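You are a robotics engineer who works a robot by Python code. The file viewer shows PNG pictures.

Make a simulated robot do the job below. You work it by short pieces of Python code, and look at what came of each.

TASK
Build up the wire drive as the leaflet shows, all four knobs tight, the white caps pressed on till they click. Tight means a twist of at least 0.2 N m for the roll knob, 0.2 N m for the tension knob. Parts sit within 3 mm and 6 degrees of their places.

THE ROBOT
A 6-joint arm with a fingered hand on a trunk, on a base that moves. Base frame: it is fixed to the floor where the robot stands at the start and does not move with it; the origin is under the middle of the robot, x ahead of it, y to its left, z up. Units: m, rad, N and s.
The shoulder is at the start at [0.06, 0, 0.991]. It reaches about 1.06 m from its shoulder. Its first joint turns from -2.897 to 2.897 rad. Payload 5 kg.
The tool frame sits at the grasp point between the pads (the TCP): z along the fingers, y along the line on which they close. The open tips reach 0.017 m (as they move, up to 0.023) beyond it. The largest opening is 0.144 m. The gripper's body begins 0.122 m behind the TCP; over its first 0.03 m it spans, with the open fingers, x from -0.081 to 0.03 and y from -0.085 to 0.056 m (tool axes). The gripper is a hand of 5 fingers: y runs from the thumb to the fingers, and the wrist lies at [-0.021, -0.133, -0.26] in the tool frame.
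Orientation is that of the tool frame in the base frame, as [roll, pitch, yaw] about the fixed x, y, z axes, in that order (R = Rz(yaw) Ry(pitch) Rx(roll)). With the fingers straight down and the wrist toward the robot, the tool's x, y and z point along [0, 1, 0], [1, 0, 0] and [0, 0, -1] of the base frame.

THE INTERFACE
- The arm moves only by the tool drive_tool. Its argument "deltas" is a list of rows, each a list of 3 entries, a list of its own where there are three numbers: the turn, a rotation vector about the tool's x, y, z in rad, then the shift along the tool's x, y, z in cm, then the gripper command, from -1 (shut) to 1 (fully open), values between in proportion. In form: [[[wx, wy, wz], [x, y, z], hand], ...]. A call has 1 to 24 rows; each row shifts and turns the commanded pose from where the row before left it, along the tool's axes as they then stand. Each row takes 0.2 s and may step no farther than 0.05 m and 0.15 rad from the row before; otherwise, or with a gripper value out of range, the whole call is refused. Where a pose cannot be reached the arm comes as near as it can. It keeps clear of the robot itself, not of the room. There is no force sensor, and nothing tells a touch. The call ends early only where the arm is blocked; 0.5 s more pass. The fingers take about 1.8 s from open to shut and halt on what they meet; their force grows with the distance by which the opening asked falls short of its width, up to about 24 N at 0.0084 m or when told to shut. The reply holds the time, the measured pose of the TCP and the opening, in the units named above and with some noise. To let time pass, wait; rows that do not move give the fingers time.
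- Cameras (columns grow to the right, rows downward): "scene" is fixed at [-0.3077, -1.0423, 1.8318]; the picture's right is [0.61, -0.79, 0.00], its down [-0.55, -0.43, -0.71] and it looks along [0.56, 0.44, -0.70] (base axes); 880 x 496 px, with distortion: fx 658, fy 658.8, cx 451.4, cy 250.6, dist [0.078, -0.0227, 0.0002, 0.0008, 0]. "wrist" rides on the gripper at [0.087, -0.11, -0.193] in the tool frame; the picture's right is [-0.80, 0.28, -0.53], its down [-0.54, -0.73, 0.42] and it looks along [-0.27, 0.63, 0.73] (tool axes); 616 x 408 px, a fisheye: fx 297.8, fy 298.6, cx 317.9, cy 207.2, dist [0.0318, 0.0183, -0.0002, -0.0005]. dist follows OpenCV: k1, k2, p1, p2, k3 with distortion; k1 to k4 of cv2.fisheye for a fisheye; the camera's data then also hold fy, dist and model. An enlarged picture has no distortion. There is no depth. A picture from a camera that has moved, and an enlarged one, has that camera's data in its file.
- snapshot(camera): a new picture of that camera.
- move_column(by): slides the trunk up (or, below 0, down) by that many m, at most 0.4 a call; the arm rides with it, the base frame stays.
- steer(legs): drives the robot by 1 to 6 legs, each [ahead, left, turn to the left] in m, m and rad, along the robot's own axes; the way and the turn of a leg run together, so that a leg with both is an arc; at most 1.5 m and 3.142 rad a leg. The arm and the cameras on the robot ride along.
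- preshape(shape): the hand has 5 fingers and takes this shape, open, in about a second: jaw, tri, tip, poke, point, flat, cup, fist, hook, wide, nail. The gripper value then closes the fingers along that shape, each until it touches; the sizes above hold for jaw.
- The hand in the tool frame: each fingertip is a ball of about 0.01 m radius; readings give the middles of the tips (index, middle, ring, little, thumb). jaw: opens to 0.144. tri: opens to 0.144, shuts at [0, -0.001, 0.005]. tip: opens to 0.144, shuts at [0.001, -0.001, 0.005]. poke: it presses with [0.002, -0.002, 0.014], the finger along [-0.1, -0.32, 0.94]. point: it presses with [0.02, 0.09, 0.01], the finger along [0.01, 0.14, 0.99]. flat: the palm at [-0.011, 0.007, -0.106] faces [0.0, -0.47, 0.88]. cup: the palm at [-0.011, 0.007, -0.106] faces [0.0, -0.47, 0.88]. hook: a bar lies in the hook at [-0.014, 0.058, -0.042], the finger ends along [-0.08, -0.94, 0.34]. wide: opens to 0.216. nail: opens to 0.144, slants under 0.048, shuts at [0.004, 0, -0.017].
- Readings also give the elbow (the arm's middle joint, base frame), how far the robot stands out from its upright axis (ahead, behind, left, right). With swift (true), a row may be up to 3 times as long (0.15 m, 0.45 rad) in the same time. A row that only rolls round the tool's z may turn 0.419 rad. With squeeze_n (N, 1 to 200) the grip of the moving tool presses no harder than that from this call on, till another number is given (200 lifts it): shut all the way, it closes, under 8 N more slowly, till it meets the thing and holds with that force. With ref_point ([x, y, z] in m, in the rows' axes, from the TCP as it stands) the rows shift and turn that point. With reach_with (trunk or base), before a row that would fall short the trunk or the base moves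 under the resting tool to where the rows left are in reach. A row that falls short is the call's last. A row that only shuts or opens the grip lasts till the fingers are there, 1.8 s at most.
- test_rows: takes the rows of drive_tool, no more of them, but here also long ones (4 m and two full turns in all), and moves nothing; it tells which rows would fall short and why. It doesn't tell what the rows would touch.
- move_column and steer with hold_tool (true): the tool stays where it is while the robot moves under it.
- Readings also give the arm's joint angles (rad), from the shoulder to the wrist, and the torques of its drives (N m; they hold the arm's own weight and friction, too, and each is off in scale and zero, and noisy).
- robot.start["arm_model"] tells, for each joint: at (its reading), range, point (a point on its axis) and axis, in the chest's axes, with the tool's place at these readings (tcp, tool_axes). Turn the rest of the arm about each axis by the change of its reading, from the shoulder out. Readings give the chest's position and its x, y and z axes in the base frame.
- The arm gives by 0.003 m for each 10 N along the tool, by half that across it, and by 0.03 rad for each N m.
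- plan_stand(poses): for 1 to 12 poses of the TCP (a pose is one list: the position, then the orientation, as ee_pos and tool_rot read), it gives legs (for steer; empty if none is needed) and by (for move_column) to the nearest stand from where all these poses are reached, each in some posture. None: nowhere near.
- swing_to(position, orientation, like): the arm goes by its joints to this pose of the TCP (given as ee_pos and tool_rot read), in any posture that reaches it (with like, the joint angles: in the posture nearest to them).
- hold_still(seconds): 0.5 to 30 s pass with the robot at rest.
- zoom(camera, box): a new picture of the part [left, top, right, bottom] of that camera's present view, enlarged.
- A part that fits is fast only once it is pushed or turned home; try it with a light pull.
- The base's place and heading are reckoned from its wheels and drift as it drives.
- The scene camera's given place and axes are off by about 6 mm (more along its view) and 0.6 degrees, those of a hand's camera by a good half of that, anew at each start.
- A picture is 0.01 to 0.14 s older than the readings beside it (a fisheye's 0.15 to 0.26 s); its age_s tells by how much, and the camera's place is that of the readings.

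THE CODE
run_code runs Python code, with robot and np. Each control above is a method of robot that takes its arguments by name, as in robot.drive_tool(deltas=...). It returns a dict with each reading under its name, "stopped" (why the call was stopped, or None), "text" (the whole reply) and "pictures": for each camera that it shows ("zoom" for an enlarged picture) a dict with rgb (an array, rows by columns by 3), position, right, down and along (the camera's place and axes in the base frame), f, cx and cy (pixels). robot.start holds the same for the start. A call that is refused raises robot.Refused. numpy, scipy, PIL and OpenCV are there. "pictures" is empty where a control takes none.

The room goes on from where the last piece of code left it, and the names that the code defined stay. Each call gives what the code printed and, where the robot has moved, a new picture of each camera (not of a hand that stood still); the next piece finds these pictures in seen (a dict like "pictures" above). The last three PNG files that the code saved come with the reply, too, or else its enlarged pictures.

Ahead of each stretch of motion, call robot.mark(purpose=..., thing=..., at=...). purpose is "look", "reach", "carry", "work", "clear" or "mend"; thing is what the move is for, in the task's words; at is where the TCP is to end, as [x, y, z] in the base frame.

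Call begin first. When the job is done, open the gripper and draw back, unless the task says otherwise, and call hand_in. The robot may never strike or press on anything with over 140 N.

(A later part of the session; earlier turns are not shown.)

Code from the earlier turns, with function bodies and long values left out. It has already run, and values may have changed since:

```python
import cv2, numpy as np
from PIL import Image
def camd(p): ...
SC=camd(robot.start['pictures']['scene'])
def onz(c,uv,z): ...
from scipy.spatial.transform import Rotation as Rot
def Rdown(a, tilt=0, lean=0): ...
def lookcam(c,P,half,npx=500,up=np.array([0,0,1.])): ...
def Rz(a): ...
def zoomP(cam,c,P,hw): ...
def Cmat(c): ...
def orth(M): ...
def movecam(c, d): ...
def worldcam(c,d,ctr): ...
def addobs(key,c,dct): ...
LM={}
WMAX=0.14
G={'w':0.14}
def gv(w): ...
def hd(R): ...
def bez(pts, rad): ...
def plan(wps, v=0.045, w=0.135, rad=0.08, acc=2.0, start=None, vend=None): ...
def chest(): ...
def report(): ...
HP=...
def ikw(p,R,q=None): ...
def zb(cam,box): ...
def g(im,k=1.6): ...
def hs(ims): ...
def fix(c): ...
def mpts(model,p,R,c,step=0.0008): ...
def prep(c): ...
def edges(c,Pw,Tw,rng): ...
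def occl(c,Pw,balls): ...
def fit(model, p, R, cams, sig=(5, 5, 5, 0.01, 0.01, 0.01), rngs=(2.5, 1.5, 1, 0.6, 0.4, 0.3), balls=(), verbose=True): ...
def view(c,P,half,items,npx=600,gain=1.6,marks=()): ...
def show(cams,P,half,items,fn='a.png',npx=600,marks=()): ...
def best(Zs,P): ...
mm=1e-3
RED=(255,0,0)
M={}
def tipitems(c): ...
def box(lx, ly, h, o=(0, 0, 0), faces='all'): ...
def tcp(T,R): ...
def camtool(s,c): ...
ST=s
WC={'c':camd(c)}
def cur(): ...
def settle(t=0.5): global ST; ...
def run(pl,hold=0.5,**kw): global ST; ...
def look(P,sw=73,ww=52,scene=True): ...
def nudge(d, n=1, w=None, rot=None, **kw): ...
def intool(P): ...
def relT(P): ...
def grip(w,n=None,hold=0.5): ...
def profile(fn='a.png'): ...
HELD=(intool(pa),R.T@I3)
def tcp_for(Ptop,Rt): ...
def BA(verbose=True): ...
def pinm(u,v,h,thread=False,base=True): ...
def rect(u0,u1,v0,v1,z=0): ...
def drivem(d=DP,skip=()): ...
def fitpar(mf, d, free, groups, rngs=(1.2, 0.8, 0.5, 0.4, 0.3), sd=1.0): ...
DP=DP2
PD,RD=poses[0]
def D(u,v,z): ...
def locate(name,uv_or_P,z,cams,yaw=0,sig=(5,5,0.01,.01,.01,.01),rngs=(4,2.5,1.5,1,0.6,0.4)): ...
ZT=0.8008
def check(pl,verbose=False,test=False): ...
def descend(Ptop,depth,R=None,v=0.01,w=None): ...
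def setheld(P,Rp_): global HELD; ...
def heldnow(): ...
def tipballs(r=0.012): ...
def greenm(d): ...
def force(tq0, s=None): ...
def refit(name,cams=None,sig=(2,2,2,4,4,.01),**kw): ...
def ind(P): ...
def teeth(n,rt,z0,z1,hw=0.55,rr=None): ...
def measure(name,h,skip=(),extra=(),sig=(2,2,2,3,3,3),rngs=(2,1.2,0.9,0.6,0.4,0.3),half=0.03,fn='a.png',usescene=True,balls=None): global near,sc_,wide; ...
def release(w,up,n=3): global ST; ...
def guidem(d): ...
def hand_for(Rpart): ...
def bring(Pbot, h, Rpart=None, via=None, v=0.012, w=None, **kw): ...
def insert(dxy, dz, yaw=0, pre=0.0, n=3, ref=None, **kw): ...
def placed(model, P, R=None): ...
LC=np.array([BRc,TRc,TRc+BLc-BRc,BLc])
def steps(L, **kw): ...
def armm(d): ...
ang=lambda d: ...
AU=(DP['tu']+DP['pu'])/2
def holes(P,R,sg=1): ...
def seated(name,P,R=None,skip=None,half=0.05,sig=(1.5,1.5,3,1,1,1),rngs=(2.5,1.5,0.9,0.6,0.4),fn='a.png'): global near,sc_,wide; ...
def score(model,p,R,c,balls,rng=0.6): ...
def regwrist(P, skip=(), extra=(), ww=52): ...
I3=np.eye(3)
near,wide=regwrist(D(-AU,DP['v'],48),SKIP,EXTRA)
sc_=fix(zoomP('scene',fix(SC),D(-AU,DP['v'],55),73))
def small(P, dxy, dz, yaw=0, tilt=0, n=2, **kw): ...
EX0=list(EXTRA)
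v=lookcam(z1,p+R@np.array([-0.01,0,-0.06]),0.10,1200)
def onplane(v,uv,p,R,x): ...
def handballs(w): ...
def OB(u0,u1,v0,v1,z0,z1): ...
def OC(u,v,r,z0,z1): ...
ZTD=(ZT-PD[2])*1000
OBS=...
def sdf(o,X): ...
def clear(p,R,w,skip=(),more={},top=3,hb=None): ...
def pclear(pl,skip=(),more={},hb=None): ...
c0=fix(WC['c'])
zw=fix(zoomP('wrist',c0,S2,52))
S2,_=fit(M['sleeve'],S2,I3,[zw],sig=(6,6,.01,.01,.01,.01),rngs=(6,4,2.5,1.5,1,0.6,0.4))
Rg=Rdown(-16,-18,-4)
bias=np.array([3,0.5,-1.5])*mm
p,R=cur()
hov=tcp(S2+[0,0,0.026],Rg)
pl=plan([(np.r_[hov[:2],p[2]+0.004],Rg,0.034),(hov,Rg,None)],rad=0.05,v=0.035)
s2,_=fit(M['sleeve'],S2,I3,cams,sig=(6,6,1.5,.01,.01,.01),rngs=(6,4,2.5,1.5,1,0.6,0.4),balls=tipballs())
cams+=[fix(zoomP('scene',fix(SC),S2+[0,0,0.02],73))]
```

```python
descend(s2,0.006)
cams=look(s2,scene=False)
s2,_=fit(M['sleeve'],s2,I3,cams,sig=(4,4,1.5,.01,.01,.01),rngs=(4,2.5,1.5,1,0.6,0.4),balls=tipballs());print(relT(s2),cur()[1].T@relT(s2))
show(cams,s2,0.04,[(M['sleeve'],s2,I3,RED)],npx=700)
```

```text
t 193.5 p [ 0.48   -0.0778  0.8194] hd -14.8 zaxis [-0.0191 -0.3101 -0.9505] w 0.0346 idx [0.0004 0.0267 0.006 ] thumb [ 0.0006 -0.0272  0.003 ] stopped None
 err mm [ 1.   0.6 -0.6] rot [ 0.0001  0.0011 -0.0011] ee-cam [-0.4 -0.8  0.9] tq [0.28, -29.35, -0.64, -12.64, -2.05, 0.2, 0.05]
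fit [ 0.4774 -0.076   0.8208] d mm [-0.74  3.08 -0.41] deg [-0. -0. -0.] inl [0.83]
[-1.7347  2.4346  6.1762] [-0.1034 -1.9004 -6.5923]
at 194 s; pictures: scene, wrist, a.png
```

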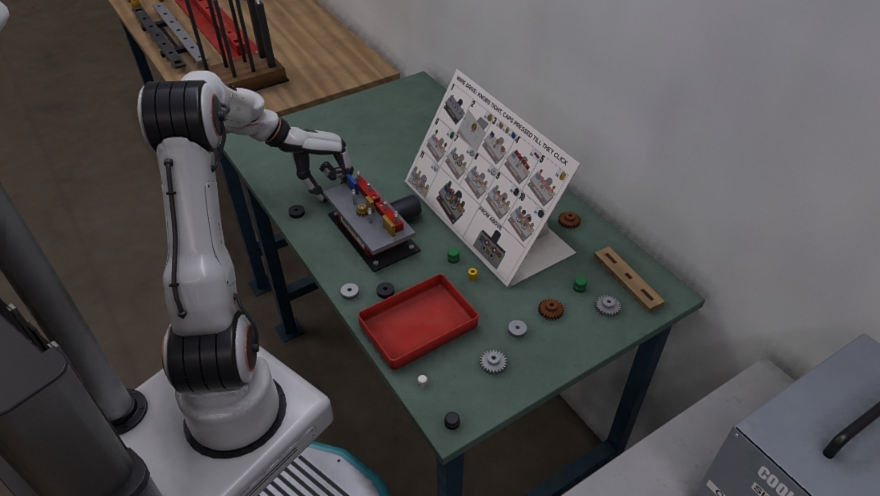

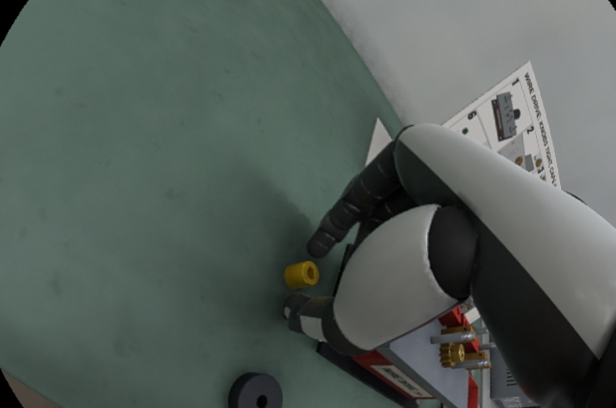

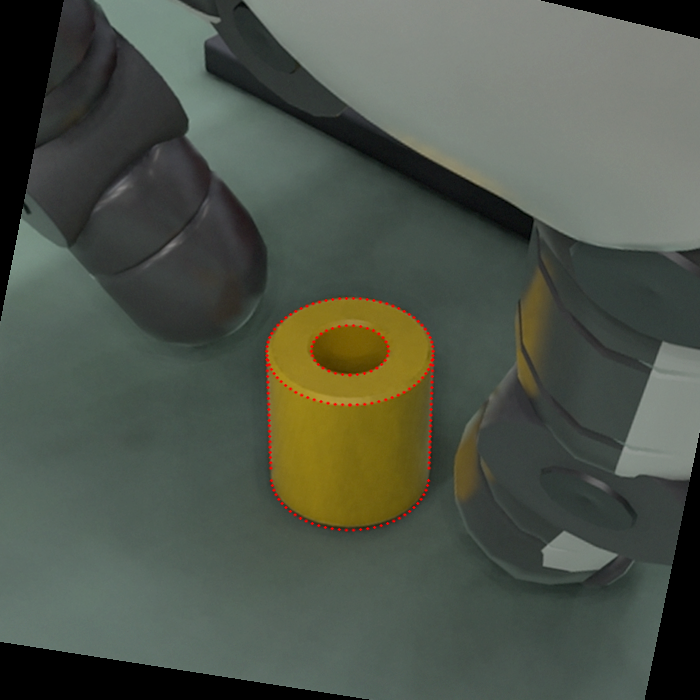

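```python
def pick(P,Rp_,name,sq,thing,at,up=0.02,thr=0.8,dz=0.0,off=(0,0,0),sig=(2,2,2,4,4,.01)):
    # centre the pinch on the part (if needed), close, lift, and fit the part in the hand
    p,R=cur();d=relT(P)*mm+np.array(off);d[2]=dz;lat=np.array([-R[1,1],R[0,1],0]);rows=[]
    if abs(d@lat)>thr*mm or np.linalg.norm(d)>0.0025 or dz: rows.append([[0,0,0],(100*R.T@d).tolist(),gv(G['w'])])
    else: d=np.zeros(3)
    rows.append([[0,0,0],[0,0,0],-1])
    setheld(P-d,Rp_)
    run(dict(rows=rows,P=[p+d],R=[R],w=0),hold=0,squeeze_n=sq)
    robot.mark(purpose='carry',thing=thing,at=list(map(float,at)))
    nudge([0,0,up],3)
    P_,R_,cams=refit(name,sig=sig,rngs=(4,2.5,1.5,1,0.6,0.4,0.3));setheld(P_,R_)
    cams=cams+[fix(zoomP('scene',fix(SC),P_,73))]
    show(cams,P_-[0,0,0.006],0.045,[(M[name],P_,R_,RED)],npx=700)
    return P_,R_
s2,R2=pick(s2,I3,'sleeve',8,'left yellow sleeve',D(-84.24,38.17,48))
```

```text
t 195.4 p [ 0.4791 -0.0763  0.819 ] hd -14.7 zaxis [-0.0183 -0.3101 -0.9505] w 0.016 idx [0.0008 0.0164 0.0066] thumb [ 0.0003 -0.0202  0.0035] stopped None
 err mm [ 0.9 -0.9 -0.4] rot [-0.     -0.0002  0.002 ] ee-cam [-2.2  0.6 -0.1] tq [-0.11, -29.17, -0.56, -13.14, -2.12, 0.14, 0.05]
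t 196.9 p [ 0.4782 -0.0758  0.8385] hd -14.7 zaxis [-0.0166 -0.3097 -0.9507] w 0.016 idx [0.0008 0.0164 0.0066] thumb [ 0.0003 -0.0202  0.0035] stopped None
 err mm [-1.   0.5 -0.5] rot [ 0.0005 -0.0017  0.0004] ee-cam [-0.6 -0.4  0.2] tq [0.05, -29.55, -0.63, -14.16, -2.3, 0.06, 0.04]
fit [ 0.4749 -0.0781  0.8395] d mm [-2.42 -1.73 -0.39] deg [-0.7  -0.67  0.  ] inl [0.65]
rel [-2.4288 -1.7334  5.7853] axis [-0.0136  0.0118  0.9998]
at 197 s; pictures: scene, wrist, a.png
```

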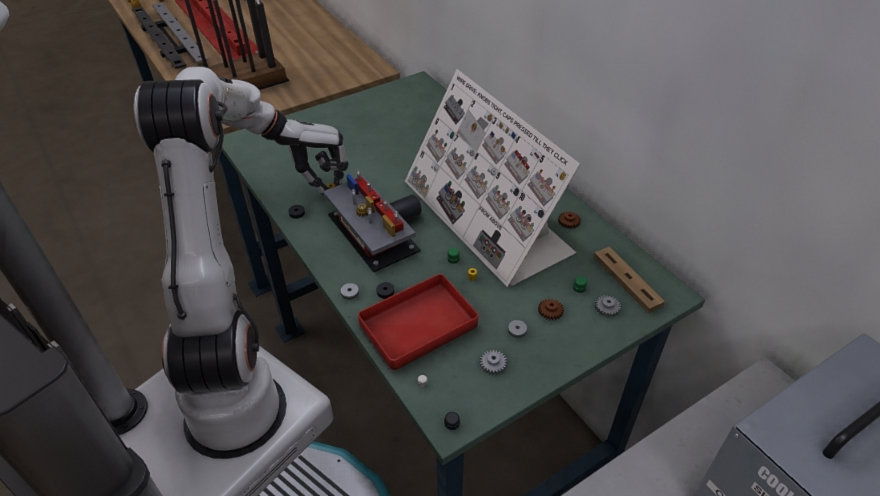

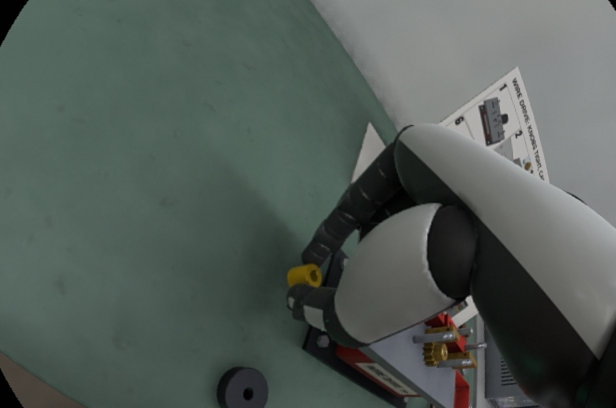

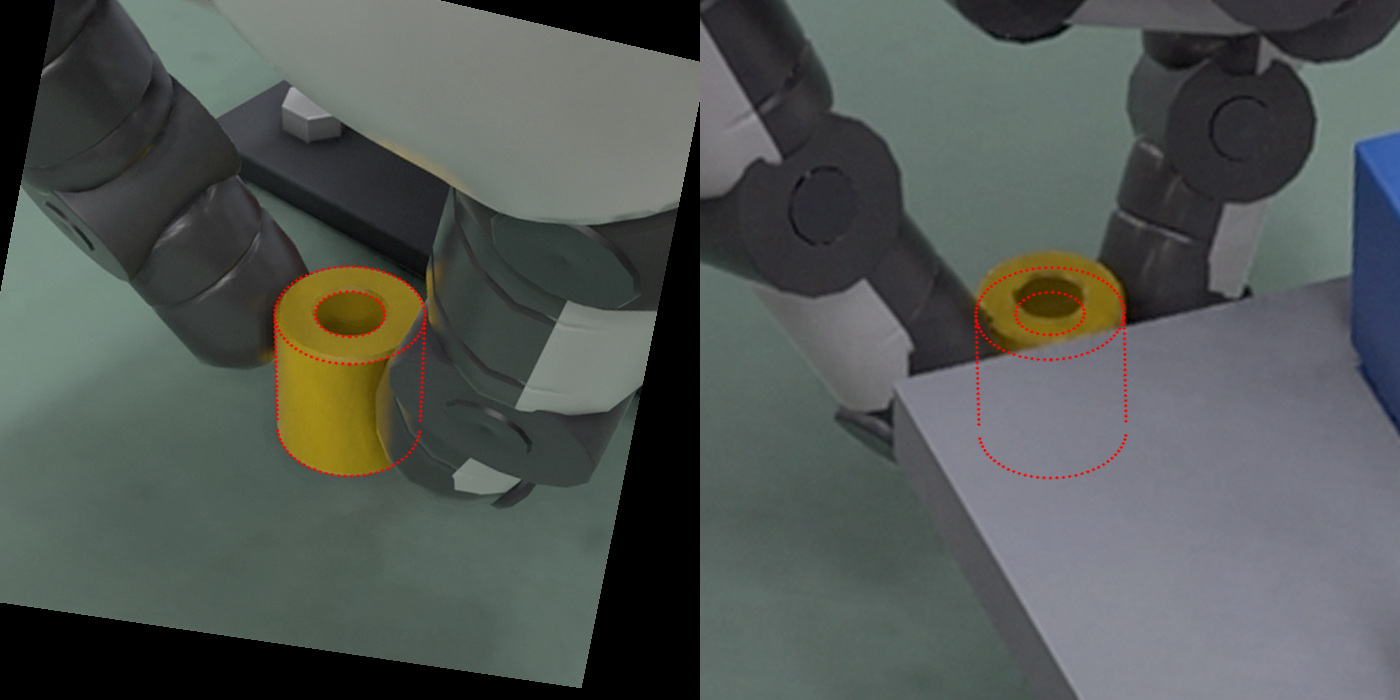

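```python
HS=0.0195
def upright(R_): return Rot.from_rotvec(np.cross(R_[:,2],RD[:,2])).as_matrix()@R_
P_,R_=heldnow();Rt=hand_for(upright(R_))
tg=tcp_for(D(-84.24,38.17,48.3+6+19.5)-bias,Rt);p,R=cur()
pl=plan([(np.r_[p[:2]+0.08*(tg-p)[:2],tg[2]+0.018],Rt,None),(tg+[0,0,0.018],Rt,None),(tg,Rt,None)],rad=0.04,v=0.035)
check(pl);pclear(pl)
print(np.array([ind(a+b@HELD[0]) for a,b in zip(pl['P'],pl['R'])]).round(0))
run(pl)
EXTRA=EX0+placed(M['arm'],np.array([AU,DP['v'],19.7])*mm)+placed(M['arm'],np.array([-AU,DP['v'],19.7])*mm,Rz(180))
SKIP=['pin','sL','sM','sR','pR','pL']
s2,R2=measure('sleeve',HS,skip=SKIP,extra=EXTRA,sig=(2,2,2,3,3,.01),rngs=(3,2,1.2,0.9,0.6,0.4,0.3),half=0.04)
```

```text
rows 8 ikerr 0.0000 maxdq 0.08 sv 0.107 q4 1.61..1.75 q [-0.63  0.24  0.    1.75 -1.18  1.24  0.86] leaf ('tip', np.float64(0.157))
least clearance [((15.5, 'thumb', 'tL'), 7), ((17.6, 'lit', 'gL'), 0), ((19.0, 'thumb', 'tL'), 7)]
[[-158.   -3.  -31.]
 [-157.   -3.  -23.]
 [-156.   -2.    2.]
 [-155.   -2.   36.]
 [-151.    0.   69.]
 [-131.   10.   91.]
 [-102.   26.   93.]
 [ -83.   35.   84.]
 [ -83.   35.   75.]]
t 199.6 p [ 0.4886 -0.1584  0.946 ] hd -14.7 zaxis [-0.0317 -0.3024 -0.9527] w 0.0167 idx [0.0008 0.0164 0.0066] thumb [ 0.0003 -0.0202  0.0035] stopped None
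 err mm [-2.9  0.8  1.4] rot [-0.007   0.0007 -0.0005] ee-cam [ 0.1 -1.2 -1.1] tq [-0.25, -25.34, -0.38, -15.46, -2.4, -0.53, -0.01]
reg shift mm [ 3.12 -0.65 -2.32] deg [-0.14 -0.19  0.09] scores [1394, 1394, 1393, 1393, 1393]
fit [ 0.4883 -0.1602  0.9467] d mm [-0.15  1.13  2.04] deg [1.76 1.77 0.  ] inl [0.45, 0.46]
top [-84.07  35.12  76.46] bottom [-84.29  34.46  56.97] rel [-2.5 -0.6  7.8] axis [0.011 0.034 0.999] yaw 108.4
at 200 s; pictures: scene, wrist, a.png
```

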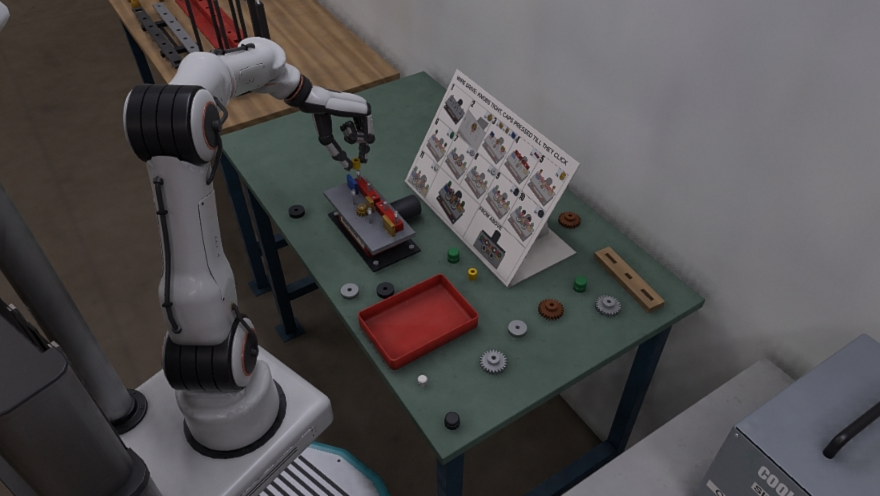

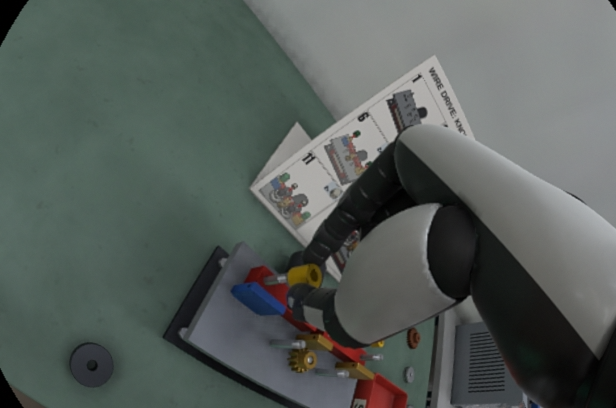

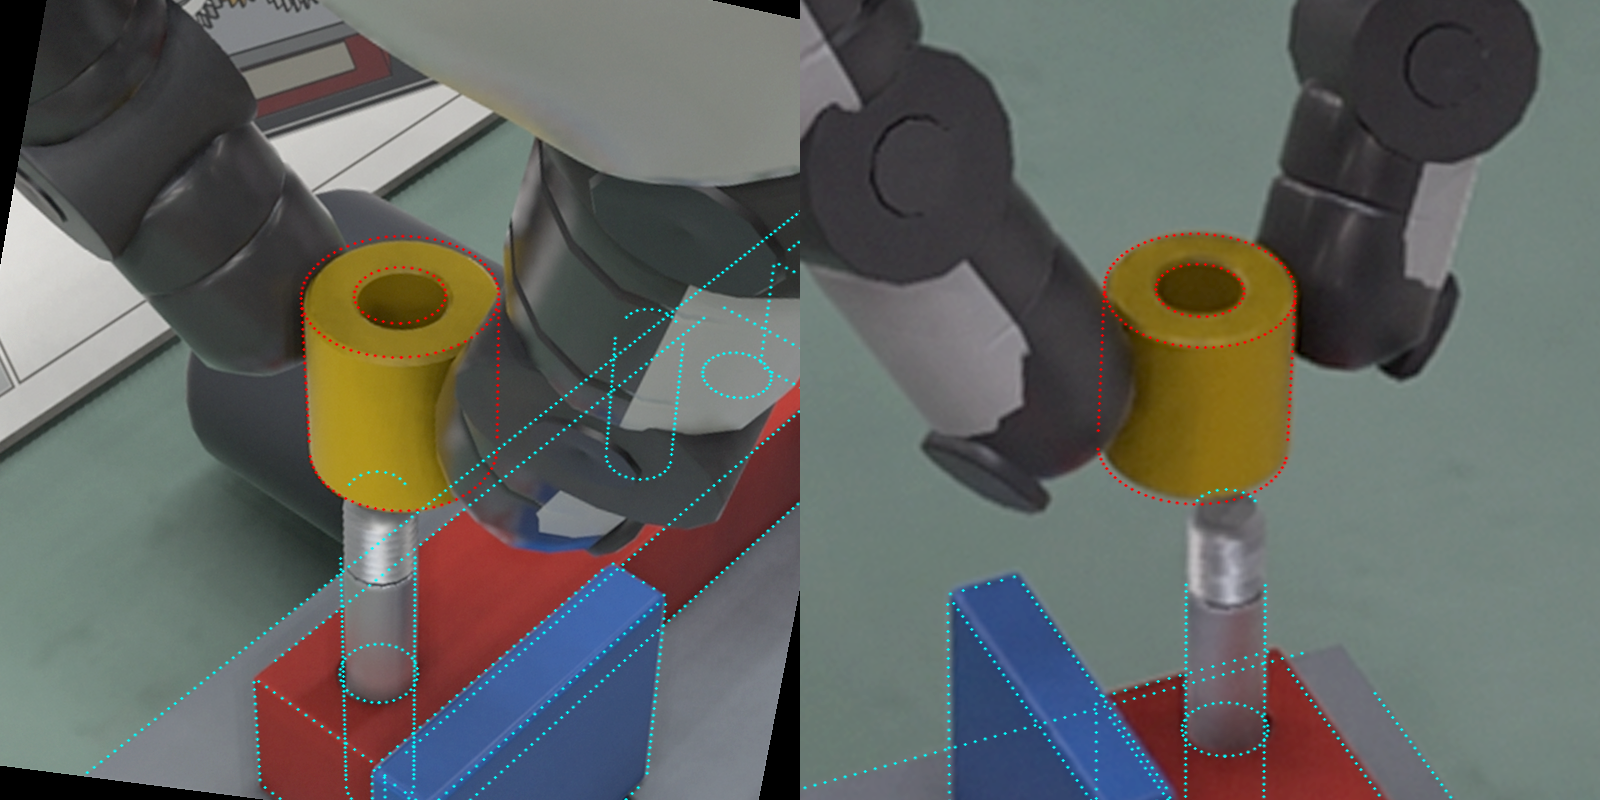

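```python
def cylm(r,h,rh=4.4,ch=0.3):
    L=[('c',(r-0.1)*mm,-0.2*mm,'back'),('c',(r-ch)*mm,-0.1*mm,'front'),('s',r*mm,-1*mm,-(h-1)*mm),('c',r*mm,-(h-0.3)*mm,'front')]
    if rh: L.append(('c',rh*mm,-0.2*mm,'all'))
    return L
def scan(fn,grid,P,R,cams,sig=(2,2,2,3,3,.01),rngs=(1.2,0.8,0.5,0.3)):
    out=[];bl=tipballs(0.0105)
    for g_ in grid:
        m=fn(*g_);P_,R_=fit(m,P,R,cams,sig=sig,rngs=rngs,balls=bl,verbose=False)
        n=sum(len(mpts(m,P_,R_,c)[0]) for c in cams)
        out.append((round(sum(score(m,P_,R_,c,bl) for c in cams)/n,3),g_,ind(P_).round(2).tolist(),(RD.T@R_[:,2]).round(3).tolist()))
    for o in sorted(out,reverse=True)[:6]: print(o)
    return sorted(out,reverse=True)[0]
b=scan(cylm,[(r,h) for r in (9.4,9.6,9.8) for h in (18.5,19,19.5,20)],s2-[0,0,0.0005],upright(R2),[near,sc_])
```

```text
(0.532, (9.4, 19), [-84.12, 35.06, 76.38], [0.023, 0.015, 1.0])
(0.529, (9.4, 19.5), [-84.19, 34.94, 76.48], [0.026, 0.01, 1.0])
(0.506, (9.8, 19), [-84.46, 34.5, 76.37], [-0.005, 0.018, 1.0])
(0.503, (9.8, 18.5), [-84.37, 34.62, 76.22], [-0.007, 0.022, 1.0])
(0.502, (9.6, 18.5), [-84.29, 34.7, 76.17], [-0.006, 0.013, 1.0])
(0.498, (9.6, 19), [-84.31, 35.2, 76.36], [0.024, 0.031, 0.999])
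at 200 s; pictures: none, as the robot has not moved
```

```python
HS=0.019;M['sleeve']=cylm(9.55,19)
s2,R2=fit(M['sleeve'],D(-84.25,34.9,76.3),upright(R2),[near,sc_],sig=(1,1,1,1,1,.01),rngs=(0.8,0.5,0.3),balls=tipballs(0.0105));setheld(s2,R2);print(ind(s2))
b=ind(s2-R2[:,2]*HS)
steps([[0.6*(-84.24-b[0]),0.6*(38.17-b[1]),-3],[0.4*(-84.24-b[0]),0.4*(38.17-b[1]),-4]])
s2,R2=measure('sleeve',HS,skip=SKIP,extra=EXTRA,sig=(2,2,2,2,2,.01),half=0.04)
```

```text
fit [ 0.4879 -0.1598  0.9465] d mm [-0.24  0.15 -0.  ] deg [0.31 0.37 0.  ] inl [0.53, 0.31]
[-84.3137  34.6297  76.2982]
t 200.9 p [ 0.4929 -0.1595  0.9381] hd -14.7 zaxis [-0.0336 -0.3017 -0.9528] w 0.0167 idx [0.0008 0.0164 0.0066] thumb [ 0.0003 -0.0202  0.0035] stopped None
 err mm [-2.2  0.7  1.4] rot [ 0.0031  0.0054 -0.0011] ee-cam [-1.2 -1.7  0.1] tq [-0.39, -26.35, -0.76, -15.32, -2.35, -0.55, 0.12]
reg shift mm [ 3.52 -0.88 -2.11] deg [-0.15 -0.3   0.07] scores [1390, 1390, 1390, 1390, 938]
fit [ 0.493  -0.1615  0.939 ] d mm [ 0.38 -0.33  0.11] deg [ 1.5   0.66 -0.  ] inl [0.29, 0.62]
top [-84.27  40.05  68.77] bottom [-84.74  39.54  49.78] rel [-2.5 -0.6  7.8] axis [0.025 0.027 0.999] yaw 108.4
at 201 s; pictures: scene, wrist, a.png
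```

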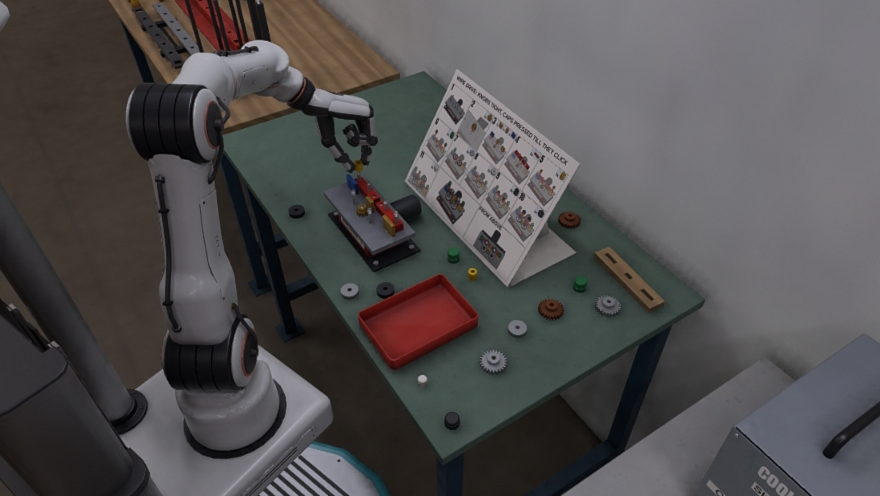

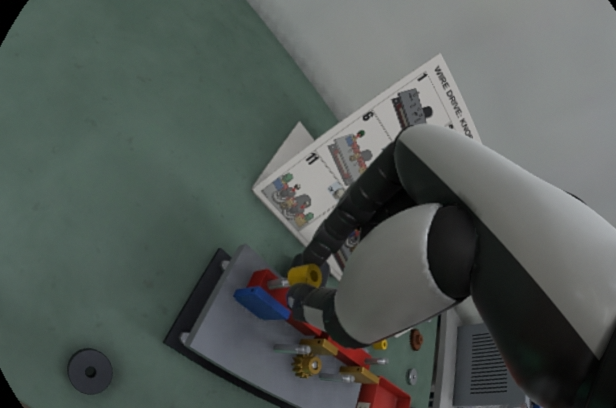

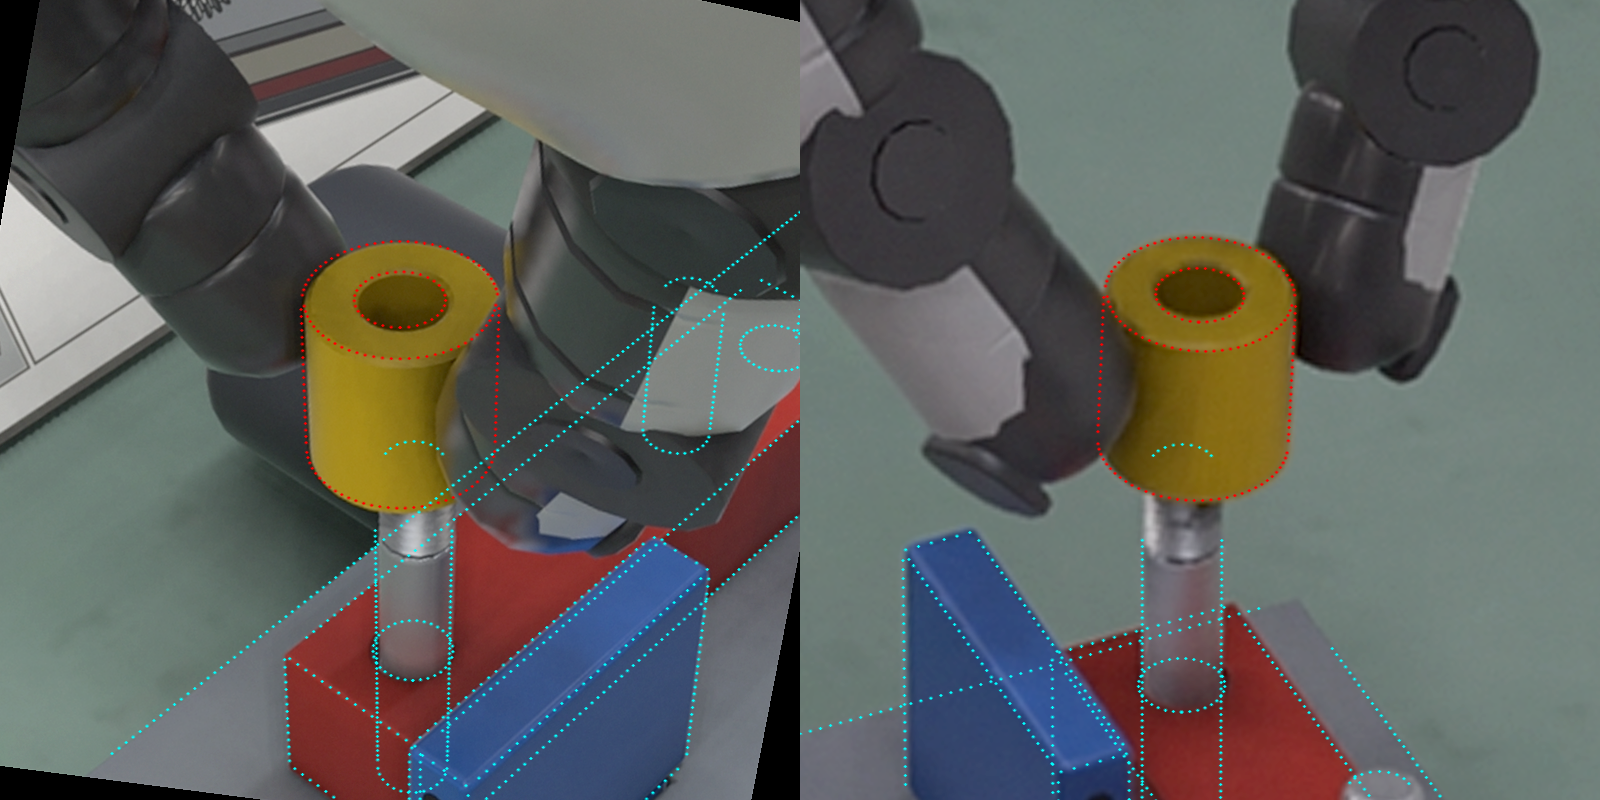

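```python
tq0=np.array(ST['joint torques'])
steps([[0.35,-1.4,-0.5],[0,0,-2.5],[0,0,-4]])
print(RD.T@force(tq0))
s2,R2=measure('sleeve',HS,skip=SKIP,extra=EXTRA,sig=(2,2,2,3,3,.01),half=0.04)
```

```text
t 202.5 p [ 0.4923 -0.1598  0.9305] hd -14.7 zaxis [-0.0315 -0.3013 -0.953 ] w 0.0137 idx [0.0019 0.0161 0.0055] thumb [-0.001  -0.0196  0.004 ] stopped None
 err mm [-2.7  0.5  1.5] rot [ 0.0031  0.0033 -0.0002] ee-cam [-0.8  0.2  0.5] tq [-0.32, -25.79, -0.57, -15.49, -2.28, -0.49, 0.05]
[ 0.1387 -0.3376  0.6534]
reg shift mm [ 2.46  0.36 -2.18] deg [-0.17 -0.23  0.04] scores [1309, 1309, 1309, 1309, 1308]
fit [ 0.4908 -0.1607  0.9306] d mm [-0.53 -0.18 -0.68] deg [-0.67  0.14  0.  ] inl [0.35, 0.62]
top [-84.31  37.7   60.37] bottom [-84.56  37.23  41.38] rel [-3.  -0.8  7.1] axis [0.013 0.025 1.   ] yaw 108.5
at 202 s; pictures: scene, wrist, a.png
```

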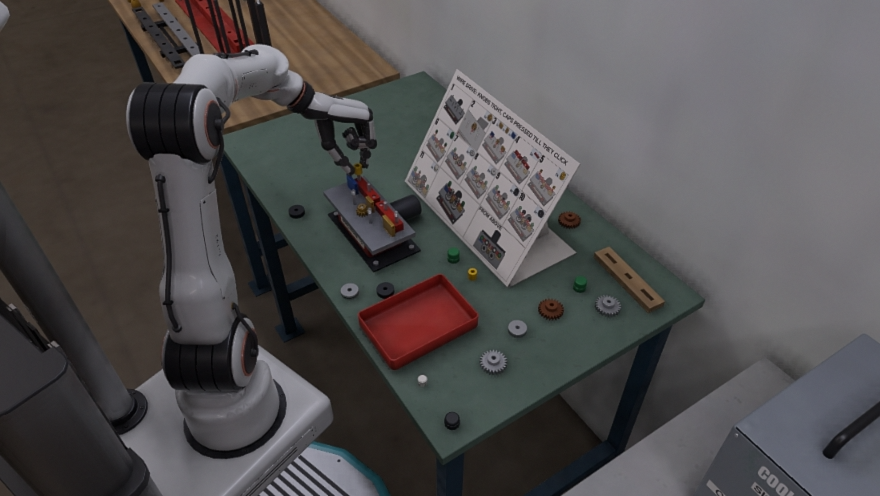

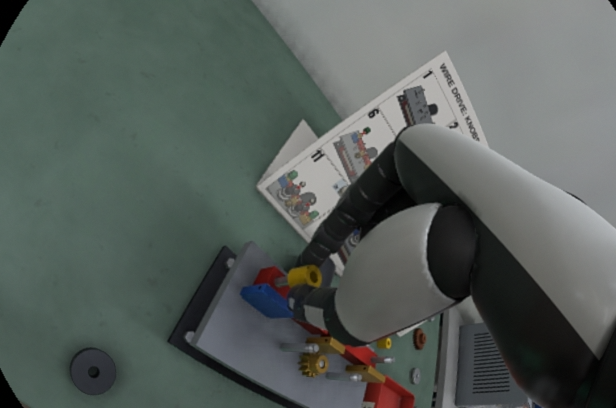

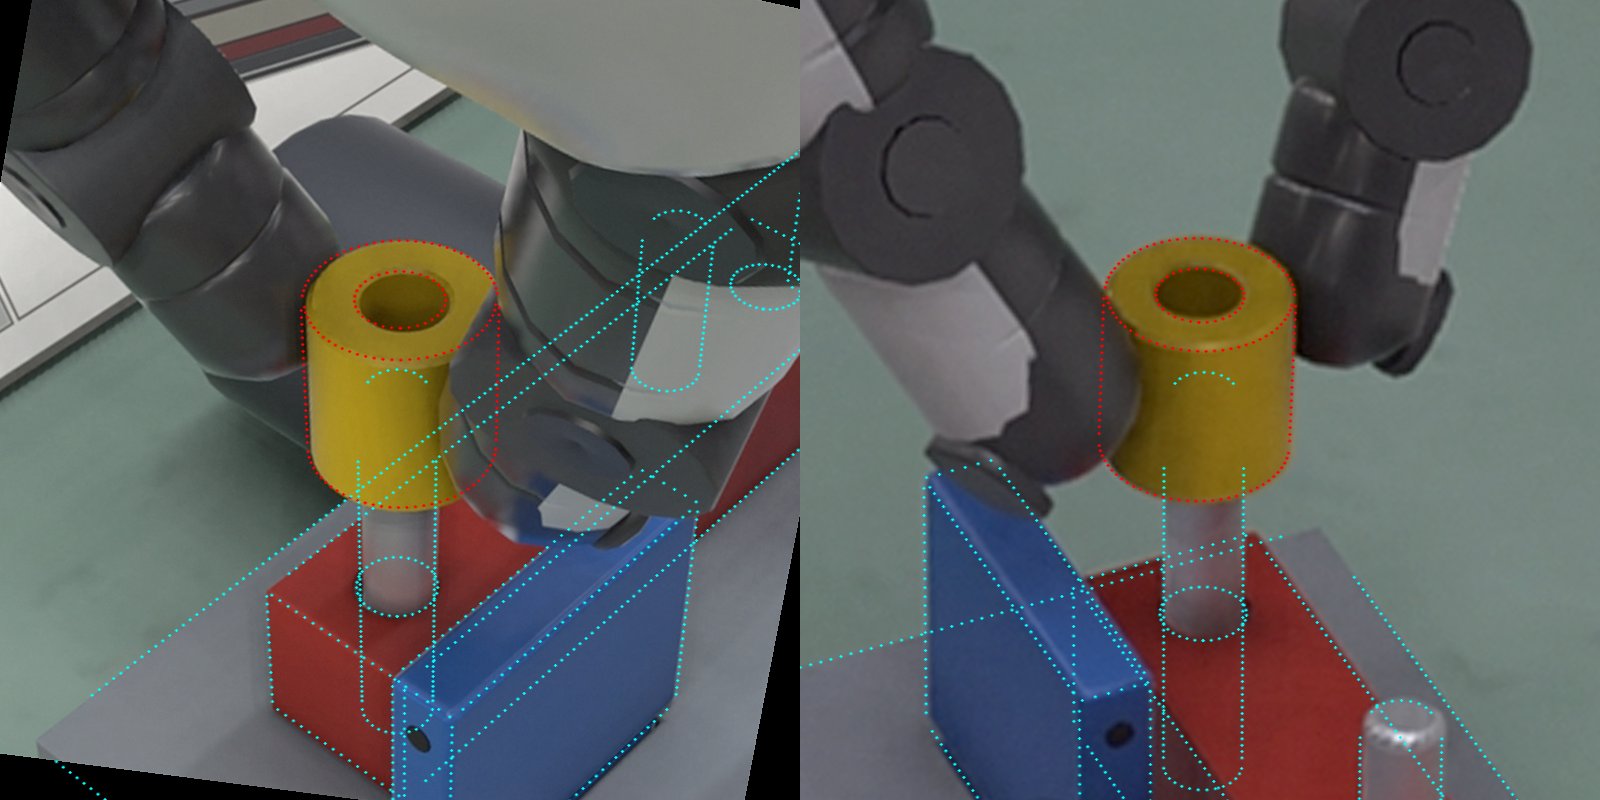

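```python
steps([[0.2,0.65,-1.2],[0,0,-3.3],[0,0,-3]])
print(RD.T@force(tq0))
s2,R2=measure('sleeve',HS,skip=SKIP,extra=EXTRA,sig=(2,2,2,3,3,.01),half=0.04,rngs=(3,2,1.2,0.9,0.6,0.4,0.3))
```

```text
t 203.9 p [ 0.493  -0.1602  0.9248] hd -14.6 zaxis [-0.0316 -0.3023 -0.9527] w 0.0137 idx [0.0019 0.0161 0.0055] thumb [-0.001  -0.0196  0.004 ] stopped None
 err mm [-2.2 -0.4  4. ] rot [0.0019 0.0044 0.    ] ee-cam [-2.8 -0.3 -0.7] tq [0.17, -26.51, -0.65, -15.34, -2.33, -0.46, 0.07]
[-0.7459 -0.2646 -0.2975]
reg shift mm [ 2.08  0.66 -3.15] deg [-0.08 -0.23 -0.01] scores [1232, 1231, 1231, 1231, 623]
fit [ 0.4909 -0.1609  0.9239] d mm [-0.25 -0.05 -0.05] deg [ 0.04 -0.21 -0.  ] inl [0.37, 0.52]
top [-84.17  37.9   53.71] bottom [-84.47  37.47  34.71] rel [-3.3 -0.8  7.1] axis [0.015 0.022 1.   ] yaw 108.5
at 204 s; pictures: scene, wrist, a.png
```

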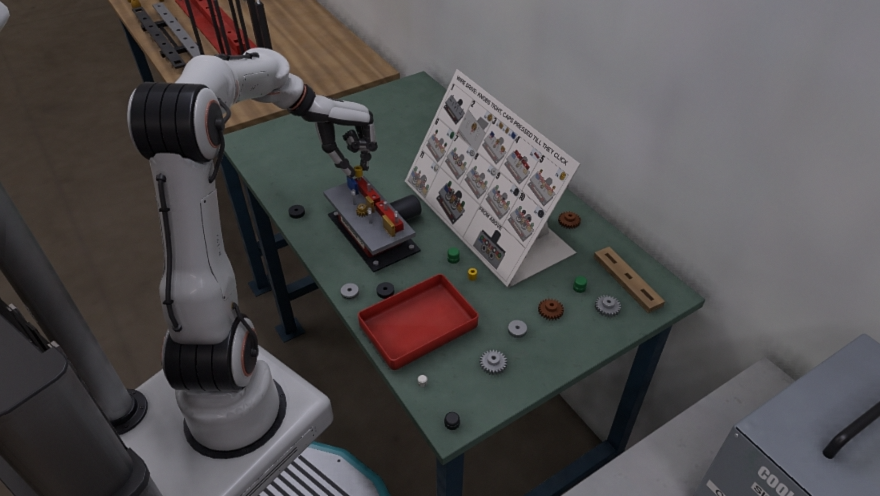

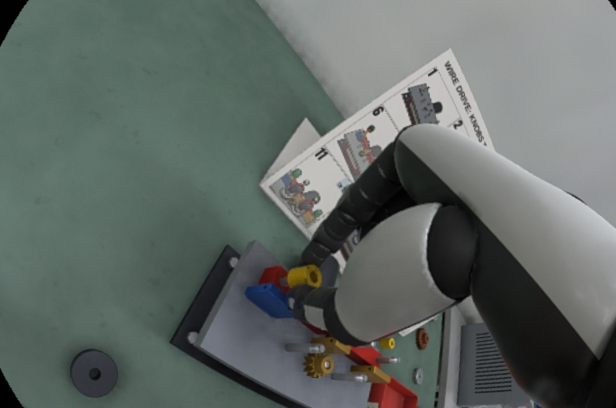

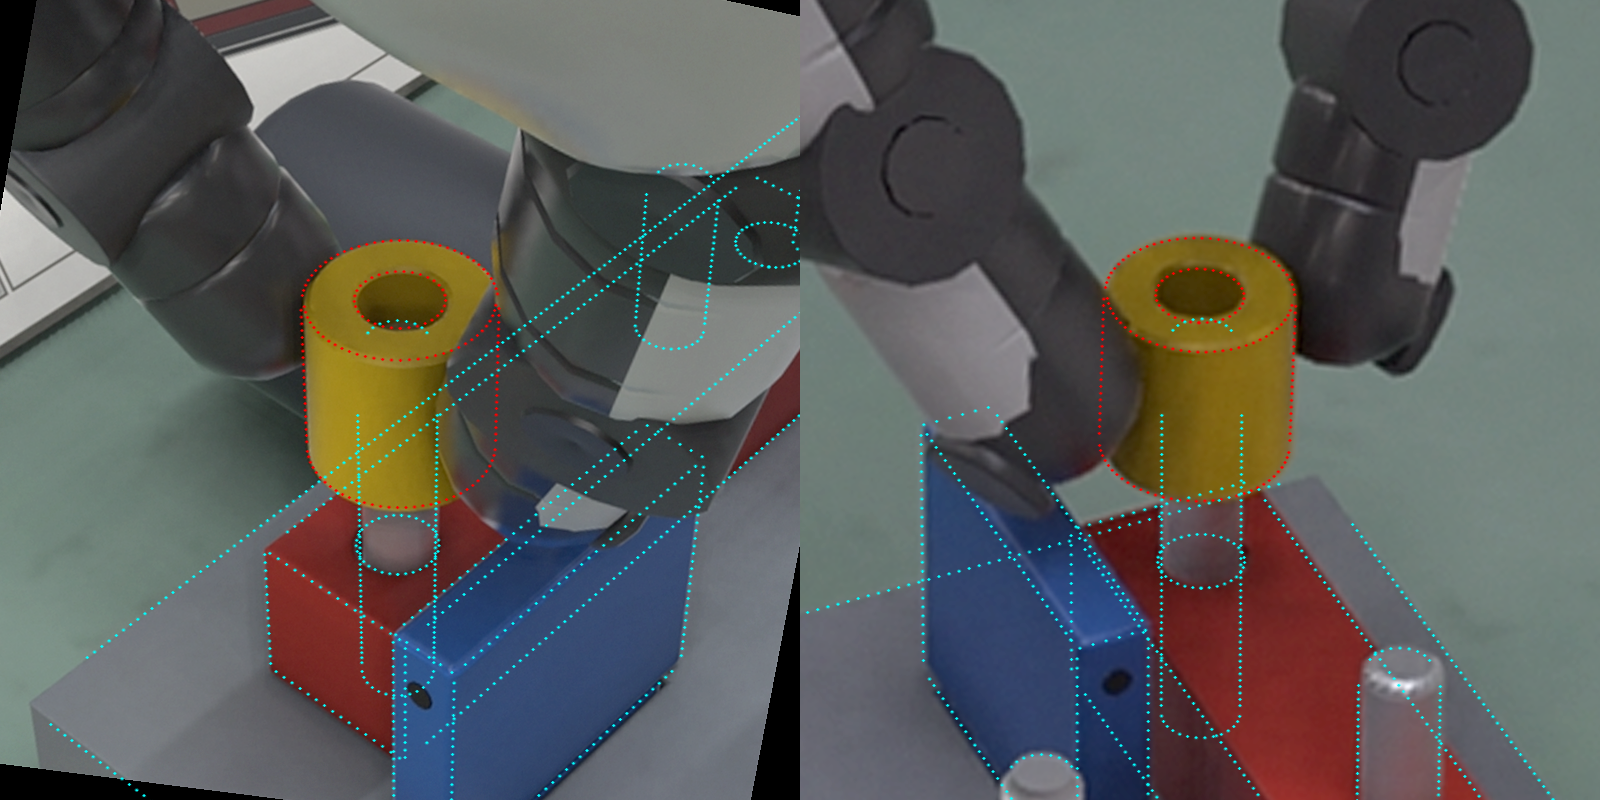

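```python
zt=fix(zoomP('scene',fix(SC),np.array([0.36,-0.47,0.81]),100))
v=lookcam(zt,np.array([0.36,-0.47,0.81]),0.2,1400)
Image.fromarray(view(zt,np.array([0.36,-0.47,0.81]),0.2,[],1400)).save('a.png');print(LM)
```

```text
{'BL': array([ 0.5256, -0.1406,  0.8709]), 'BR': array([ 0.4529, -0.3594,  0.8709]), 'FL': array([ 0.426 , -0.1077,  0.8709]), 'FR': array([ 0.3532, -0.3268,  0.8709]), 'a1hole': array([ 0.2987, -0.2428,  0.8229]), 'a1pin': array([ 0.3177, -0.1948,  0.8403]), 'bBR': array([ 0.47  , -0.358 ,  0.8046]), 'bFL': array([ 0.4261, -0.1111,  0.8046]), 'bFR': array([ 0.3566, -0.3209,  0.8046]), 'brown1': array([ 0.7592, -0.5676,  0.8211]), 'brown2': array([ 0.5012, -0.6778,  0.8211]), 'cap1': array([ 0.2075, -0.5826,  0.8118]), 'foot': array([ 0.6772, -0.6343,  0.8056]), 'gear1': array([ 0.5807, -0.7638,  0.821 ]), 'gear2': array([ 0.3215, -0.6616,  0.8211]), 'green2': array([ 0.5901, -0.6918,  0.8274]), 'knob1': array([ 0.1776, -0.6757,  0.813 ]), 'pin': array([ 0.4278, -0.2294,  0.8898]), 'pinion': array([ 0.7329, -0.6363,  0.8208]), 'pivL': array([ 0.4689, -0.2262,  0.8886]), 'pivR': array([ 0.4591, -0.2565,  0.8887]), 'press1': array([ 0.3297, -0.3794,  0.8125]), 'press2': array([ 0.3848, -0.0504,  0.8124]), 'roll1': array([ 0.2816, -0.3232,  0.8124]), 'roll2': array([ 0.4163, -0.6531,  0.8124]), 'rollL': array([ 0.4392, -0.195 ,  0.9113]), 'rollR': array([ 0.4161, -0.2647,  0.9113]), 'sR1': array([ 0.4213, -0.2972,  0.8709]), 'sR2': array([ 0.4275, -0.302 ,  0.8717]), 'sR3': array([ 0.4191, -0.3305,  0.8709]), 'sR4': array([ 0.4091, -0.3294,  0.8717]), 'sleeve1': array([ 0.4774, -0.4964,  0.819 ]), 'tensL': array([ 0.4905, -0.1618,  0.9191]), 'tensR': array([ 0.4373, -0.3217,  0.9191]), 'sL1': array([ 0.4813, -0.1433,  0.8709]), 'sL2': array([ 0.4729,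 -0.1407,  0.8709]), 'sL4': array([ 0.471 , -0.1743,  0.8709]), 'sM1': array([ 0.4526, -0.2292,  0.8709]), 'sM2': array([ 0.4471, -0.2452,  0.8708]), 'sleeve2': array([ 0.4798, -0.0759,  0.8204])}
at 204 s; pictures: a.png
```

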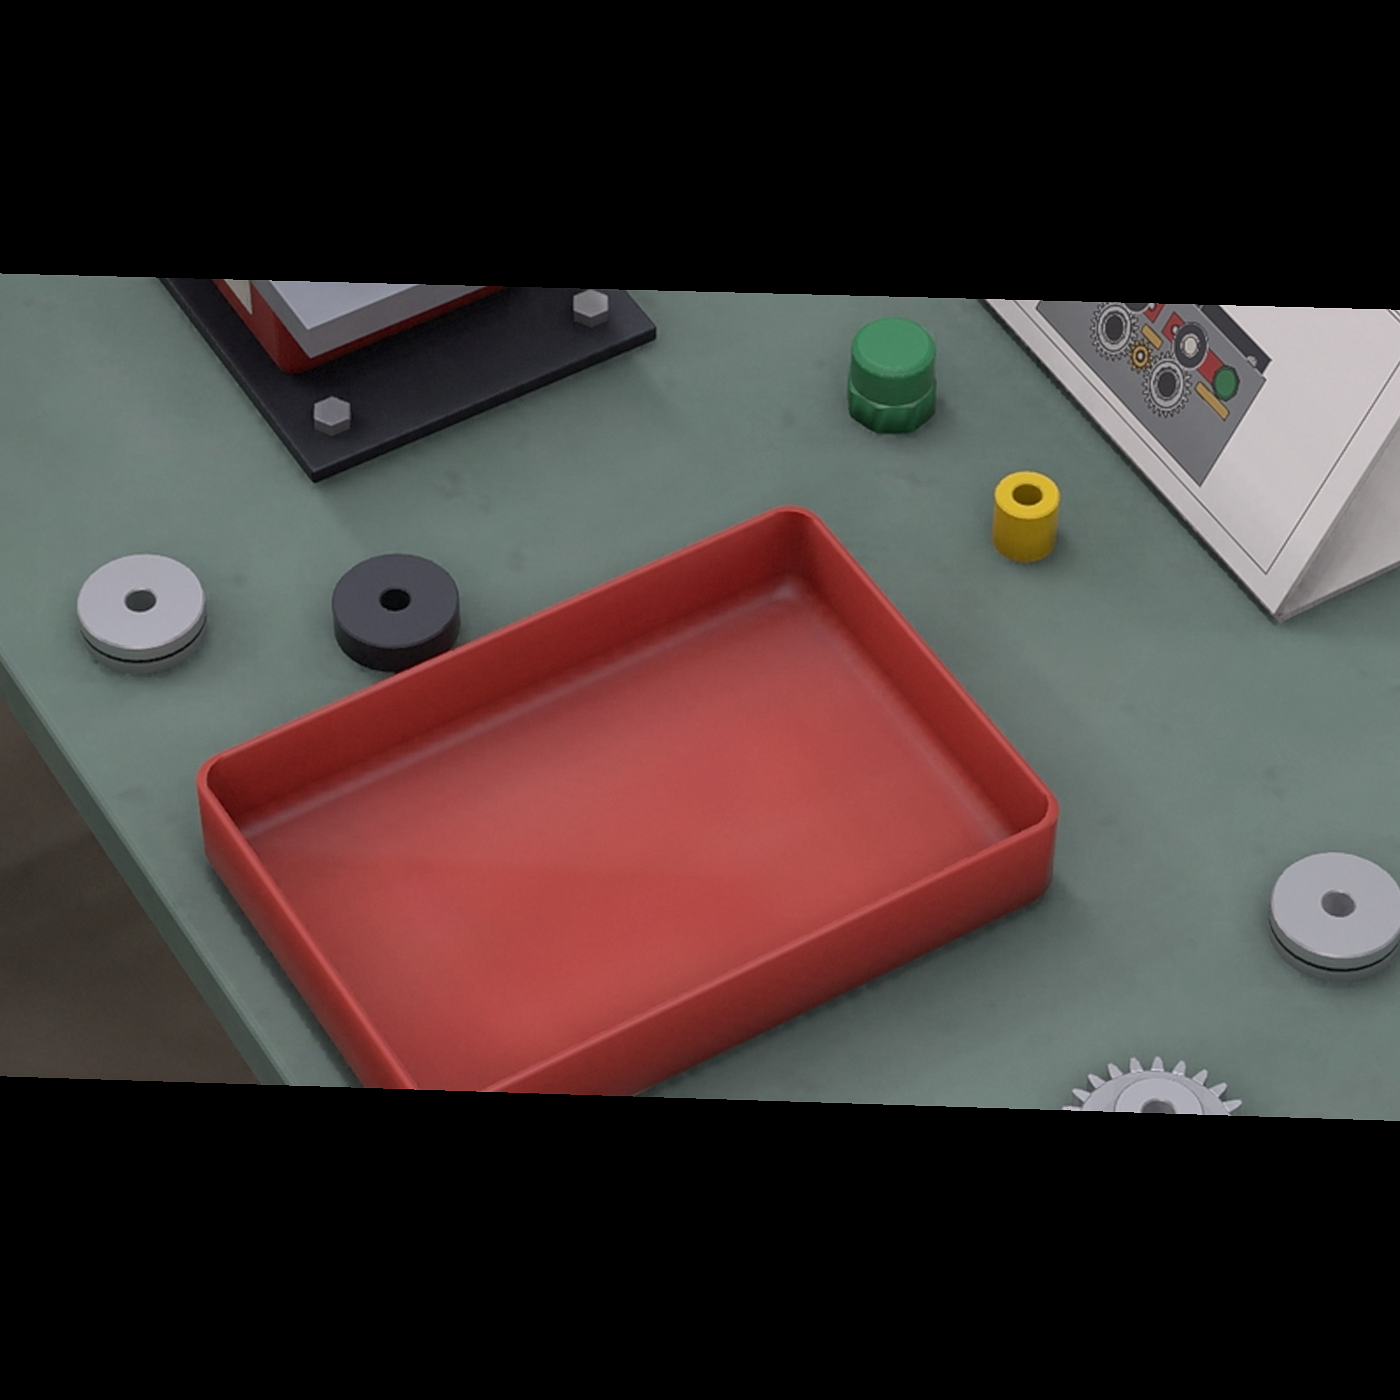

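```python
b=onz(v,np.array([[1053,878.]]),ZT);print('bottom corner',b)
for h in (0.03,0.033,0.036):
    print(h,onz(v,np.array([[1058,808.]]),ZT+h))
hT=0.030
C=[ind(onz(v,np.array([u],float),ZT+hT)) for u in [(190,764),(802,497),(1069,812),(430,1113)]];print(np.round(C,1))
print('foot',[ind(onz(v,np.array([u],float),ZT)).round(1) for u in [(315,484),(657,338)]])
S1,_=fit(M['sleeve'],np.array([0.4774,-0.4964,ZT+0.019]),I3,[fix(zoomP('scene',fix(SC),LM['sleeve1'],73))],sig=(4,4,.01,.01,.01,.01));print(ind(S1))
print(M['green'])
for k in ('press1','roll1','roll2','gear2','gear1','green2','brown2','cap1','knob1','press2'):print(k,ind(LM[k]).round(0))
print('LC',[ind(x).round(0) for x in LC] if not isinstance(LC,dict) else {k:ind(x).round(0) for k,x in LC.items()})
```

```text
bottom corner [ 0.3803 -0.5826  0.8008]
0.03 [ 0.3805 -0.582   0.8308]
0.033 [ 0.3785 -0.5834  0.8338]
0.036 [ 0.3764 -0.5848  0.8368]
[[ 213.3 -131.6  -39.1]
 [ 214.8   67.   -38.7]
 [ 353.3   67.   -38.4]
 [ 351.6 -132.3  -38.8]]
foot [array([111. , -39.8, -69.2]), array([110.8,  79.8, -68.9])]
fit [ 0.4769 -0.4966  0.8198] d mm [-0.51 -0.18 -0.  ] deg [ 0. -0.  0.] inl [0.59]
[239.2377 129.974  -49.4943]
[('c', 0.0126, -0.001, 'back'), ('s', 0.013000000000000001, -0.002, -0.012), ('c', 0.013000000000000001, -0.013000000000000001, 'front')]
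press1 [174. -46. -57.]
roll1 [ 136. -110.  -58.]
roll2 [407. 121. -56.]
gear2 [445.  34. -48.]
gear1 [461. 312. -47.]
green2 [389. 299. -41.]
brown2 [404. 210. -48.]
cap1 [405. -99. -58.]
knob1 [503. -98. -56.]
press2 [-156.  -97.  -58.]
LC [array([306., 176., -68.]), array([305., 325., 194.]), array([-117.,  324.,  193.]), array([-116.,  174.,  -68.])]
at 204 s; pictures: 631_zoom.png
```

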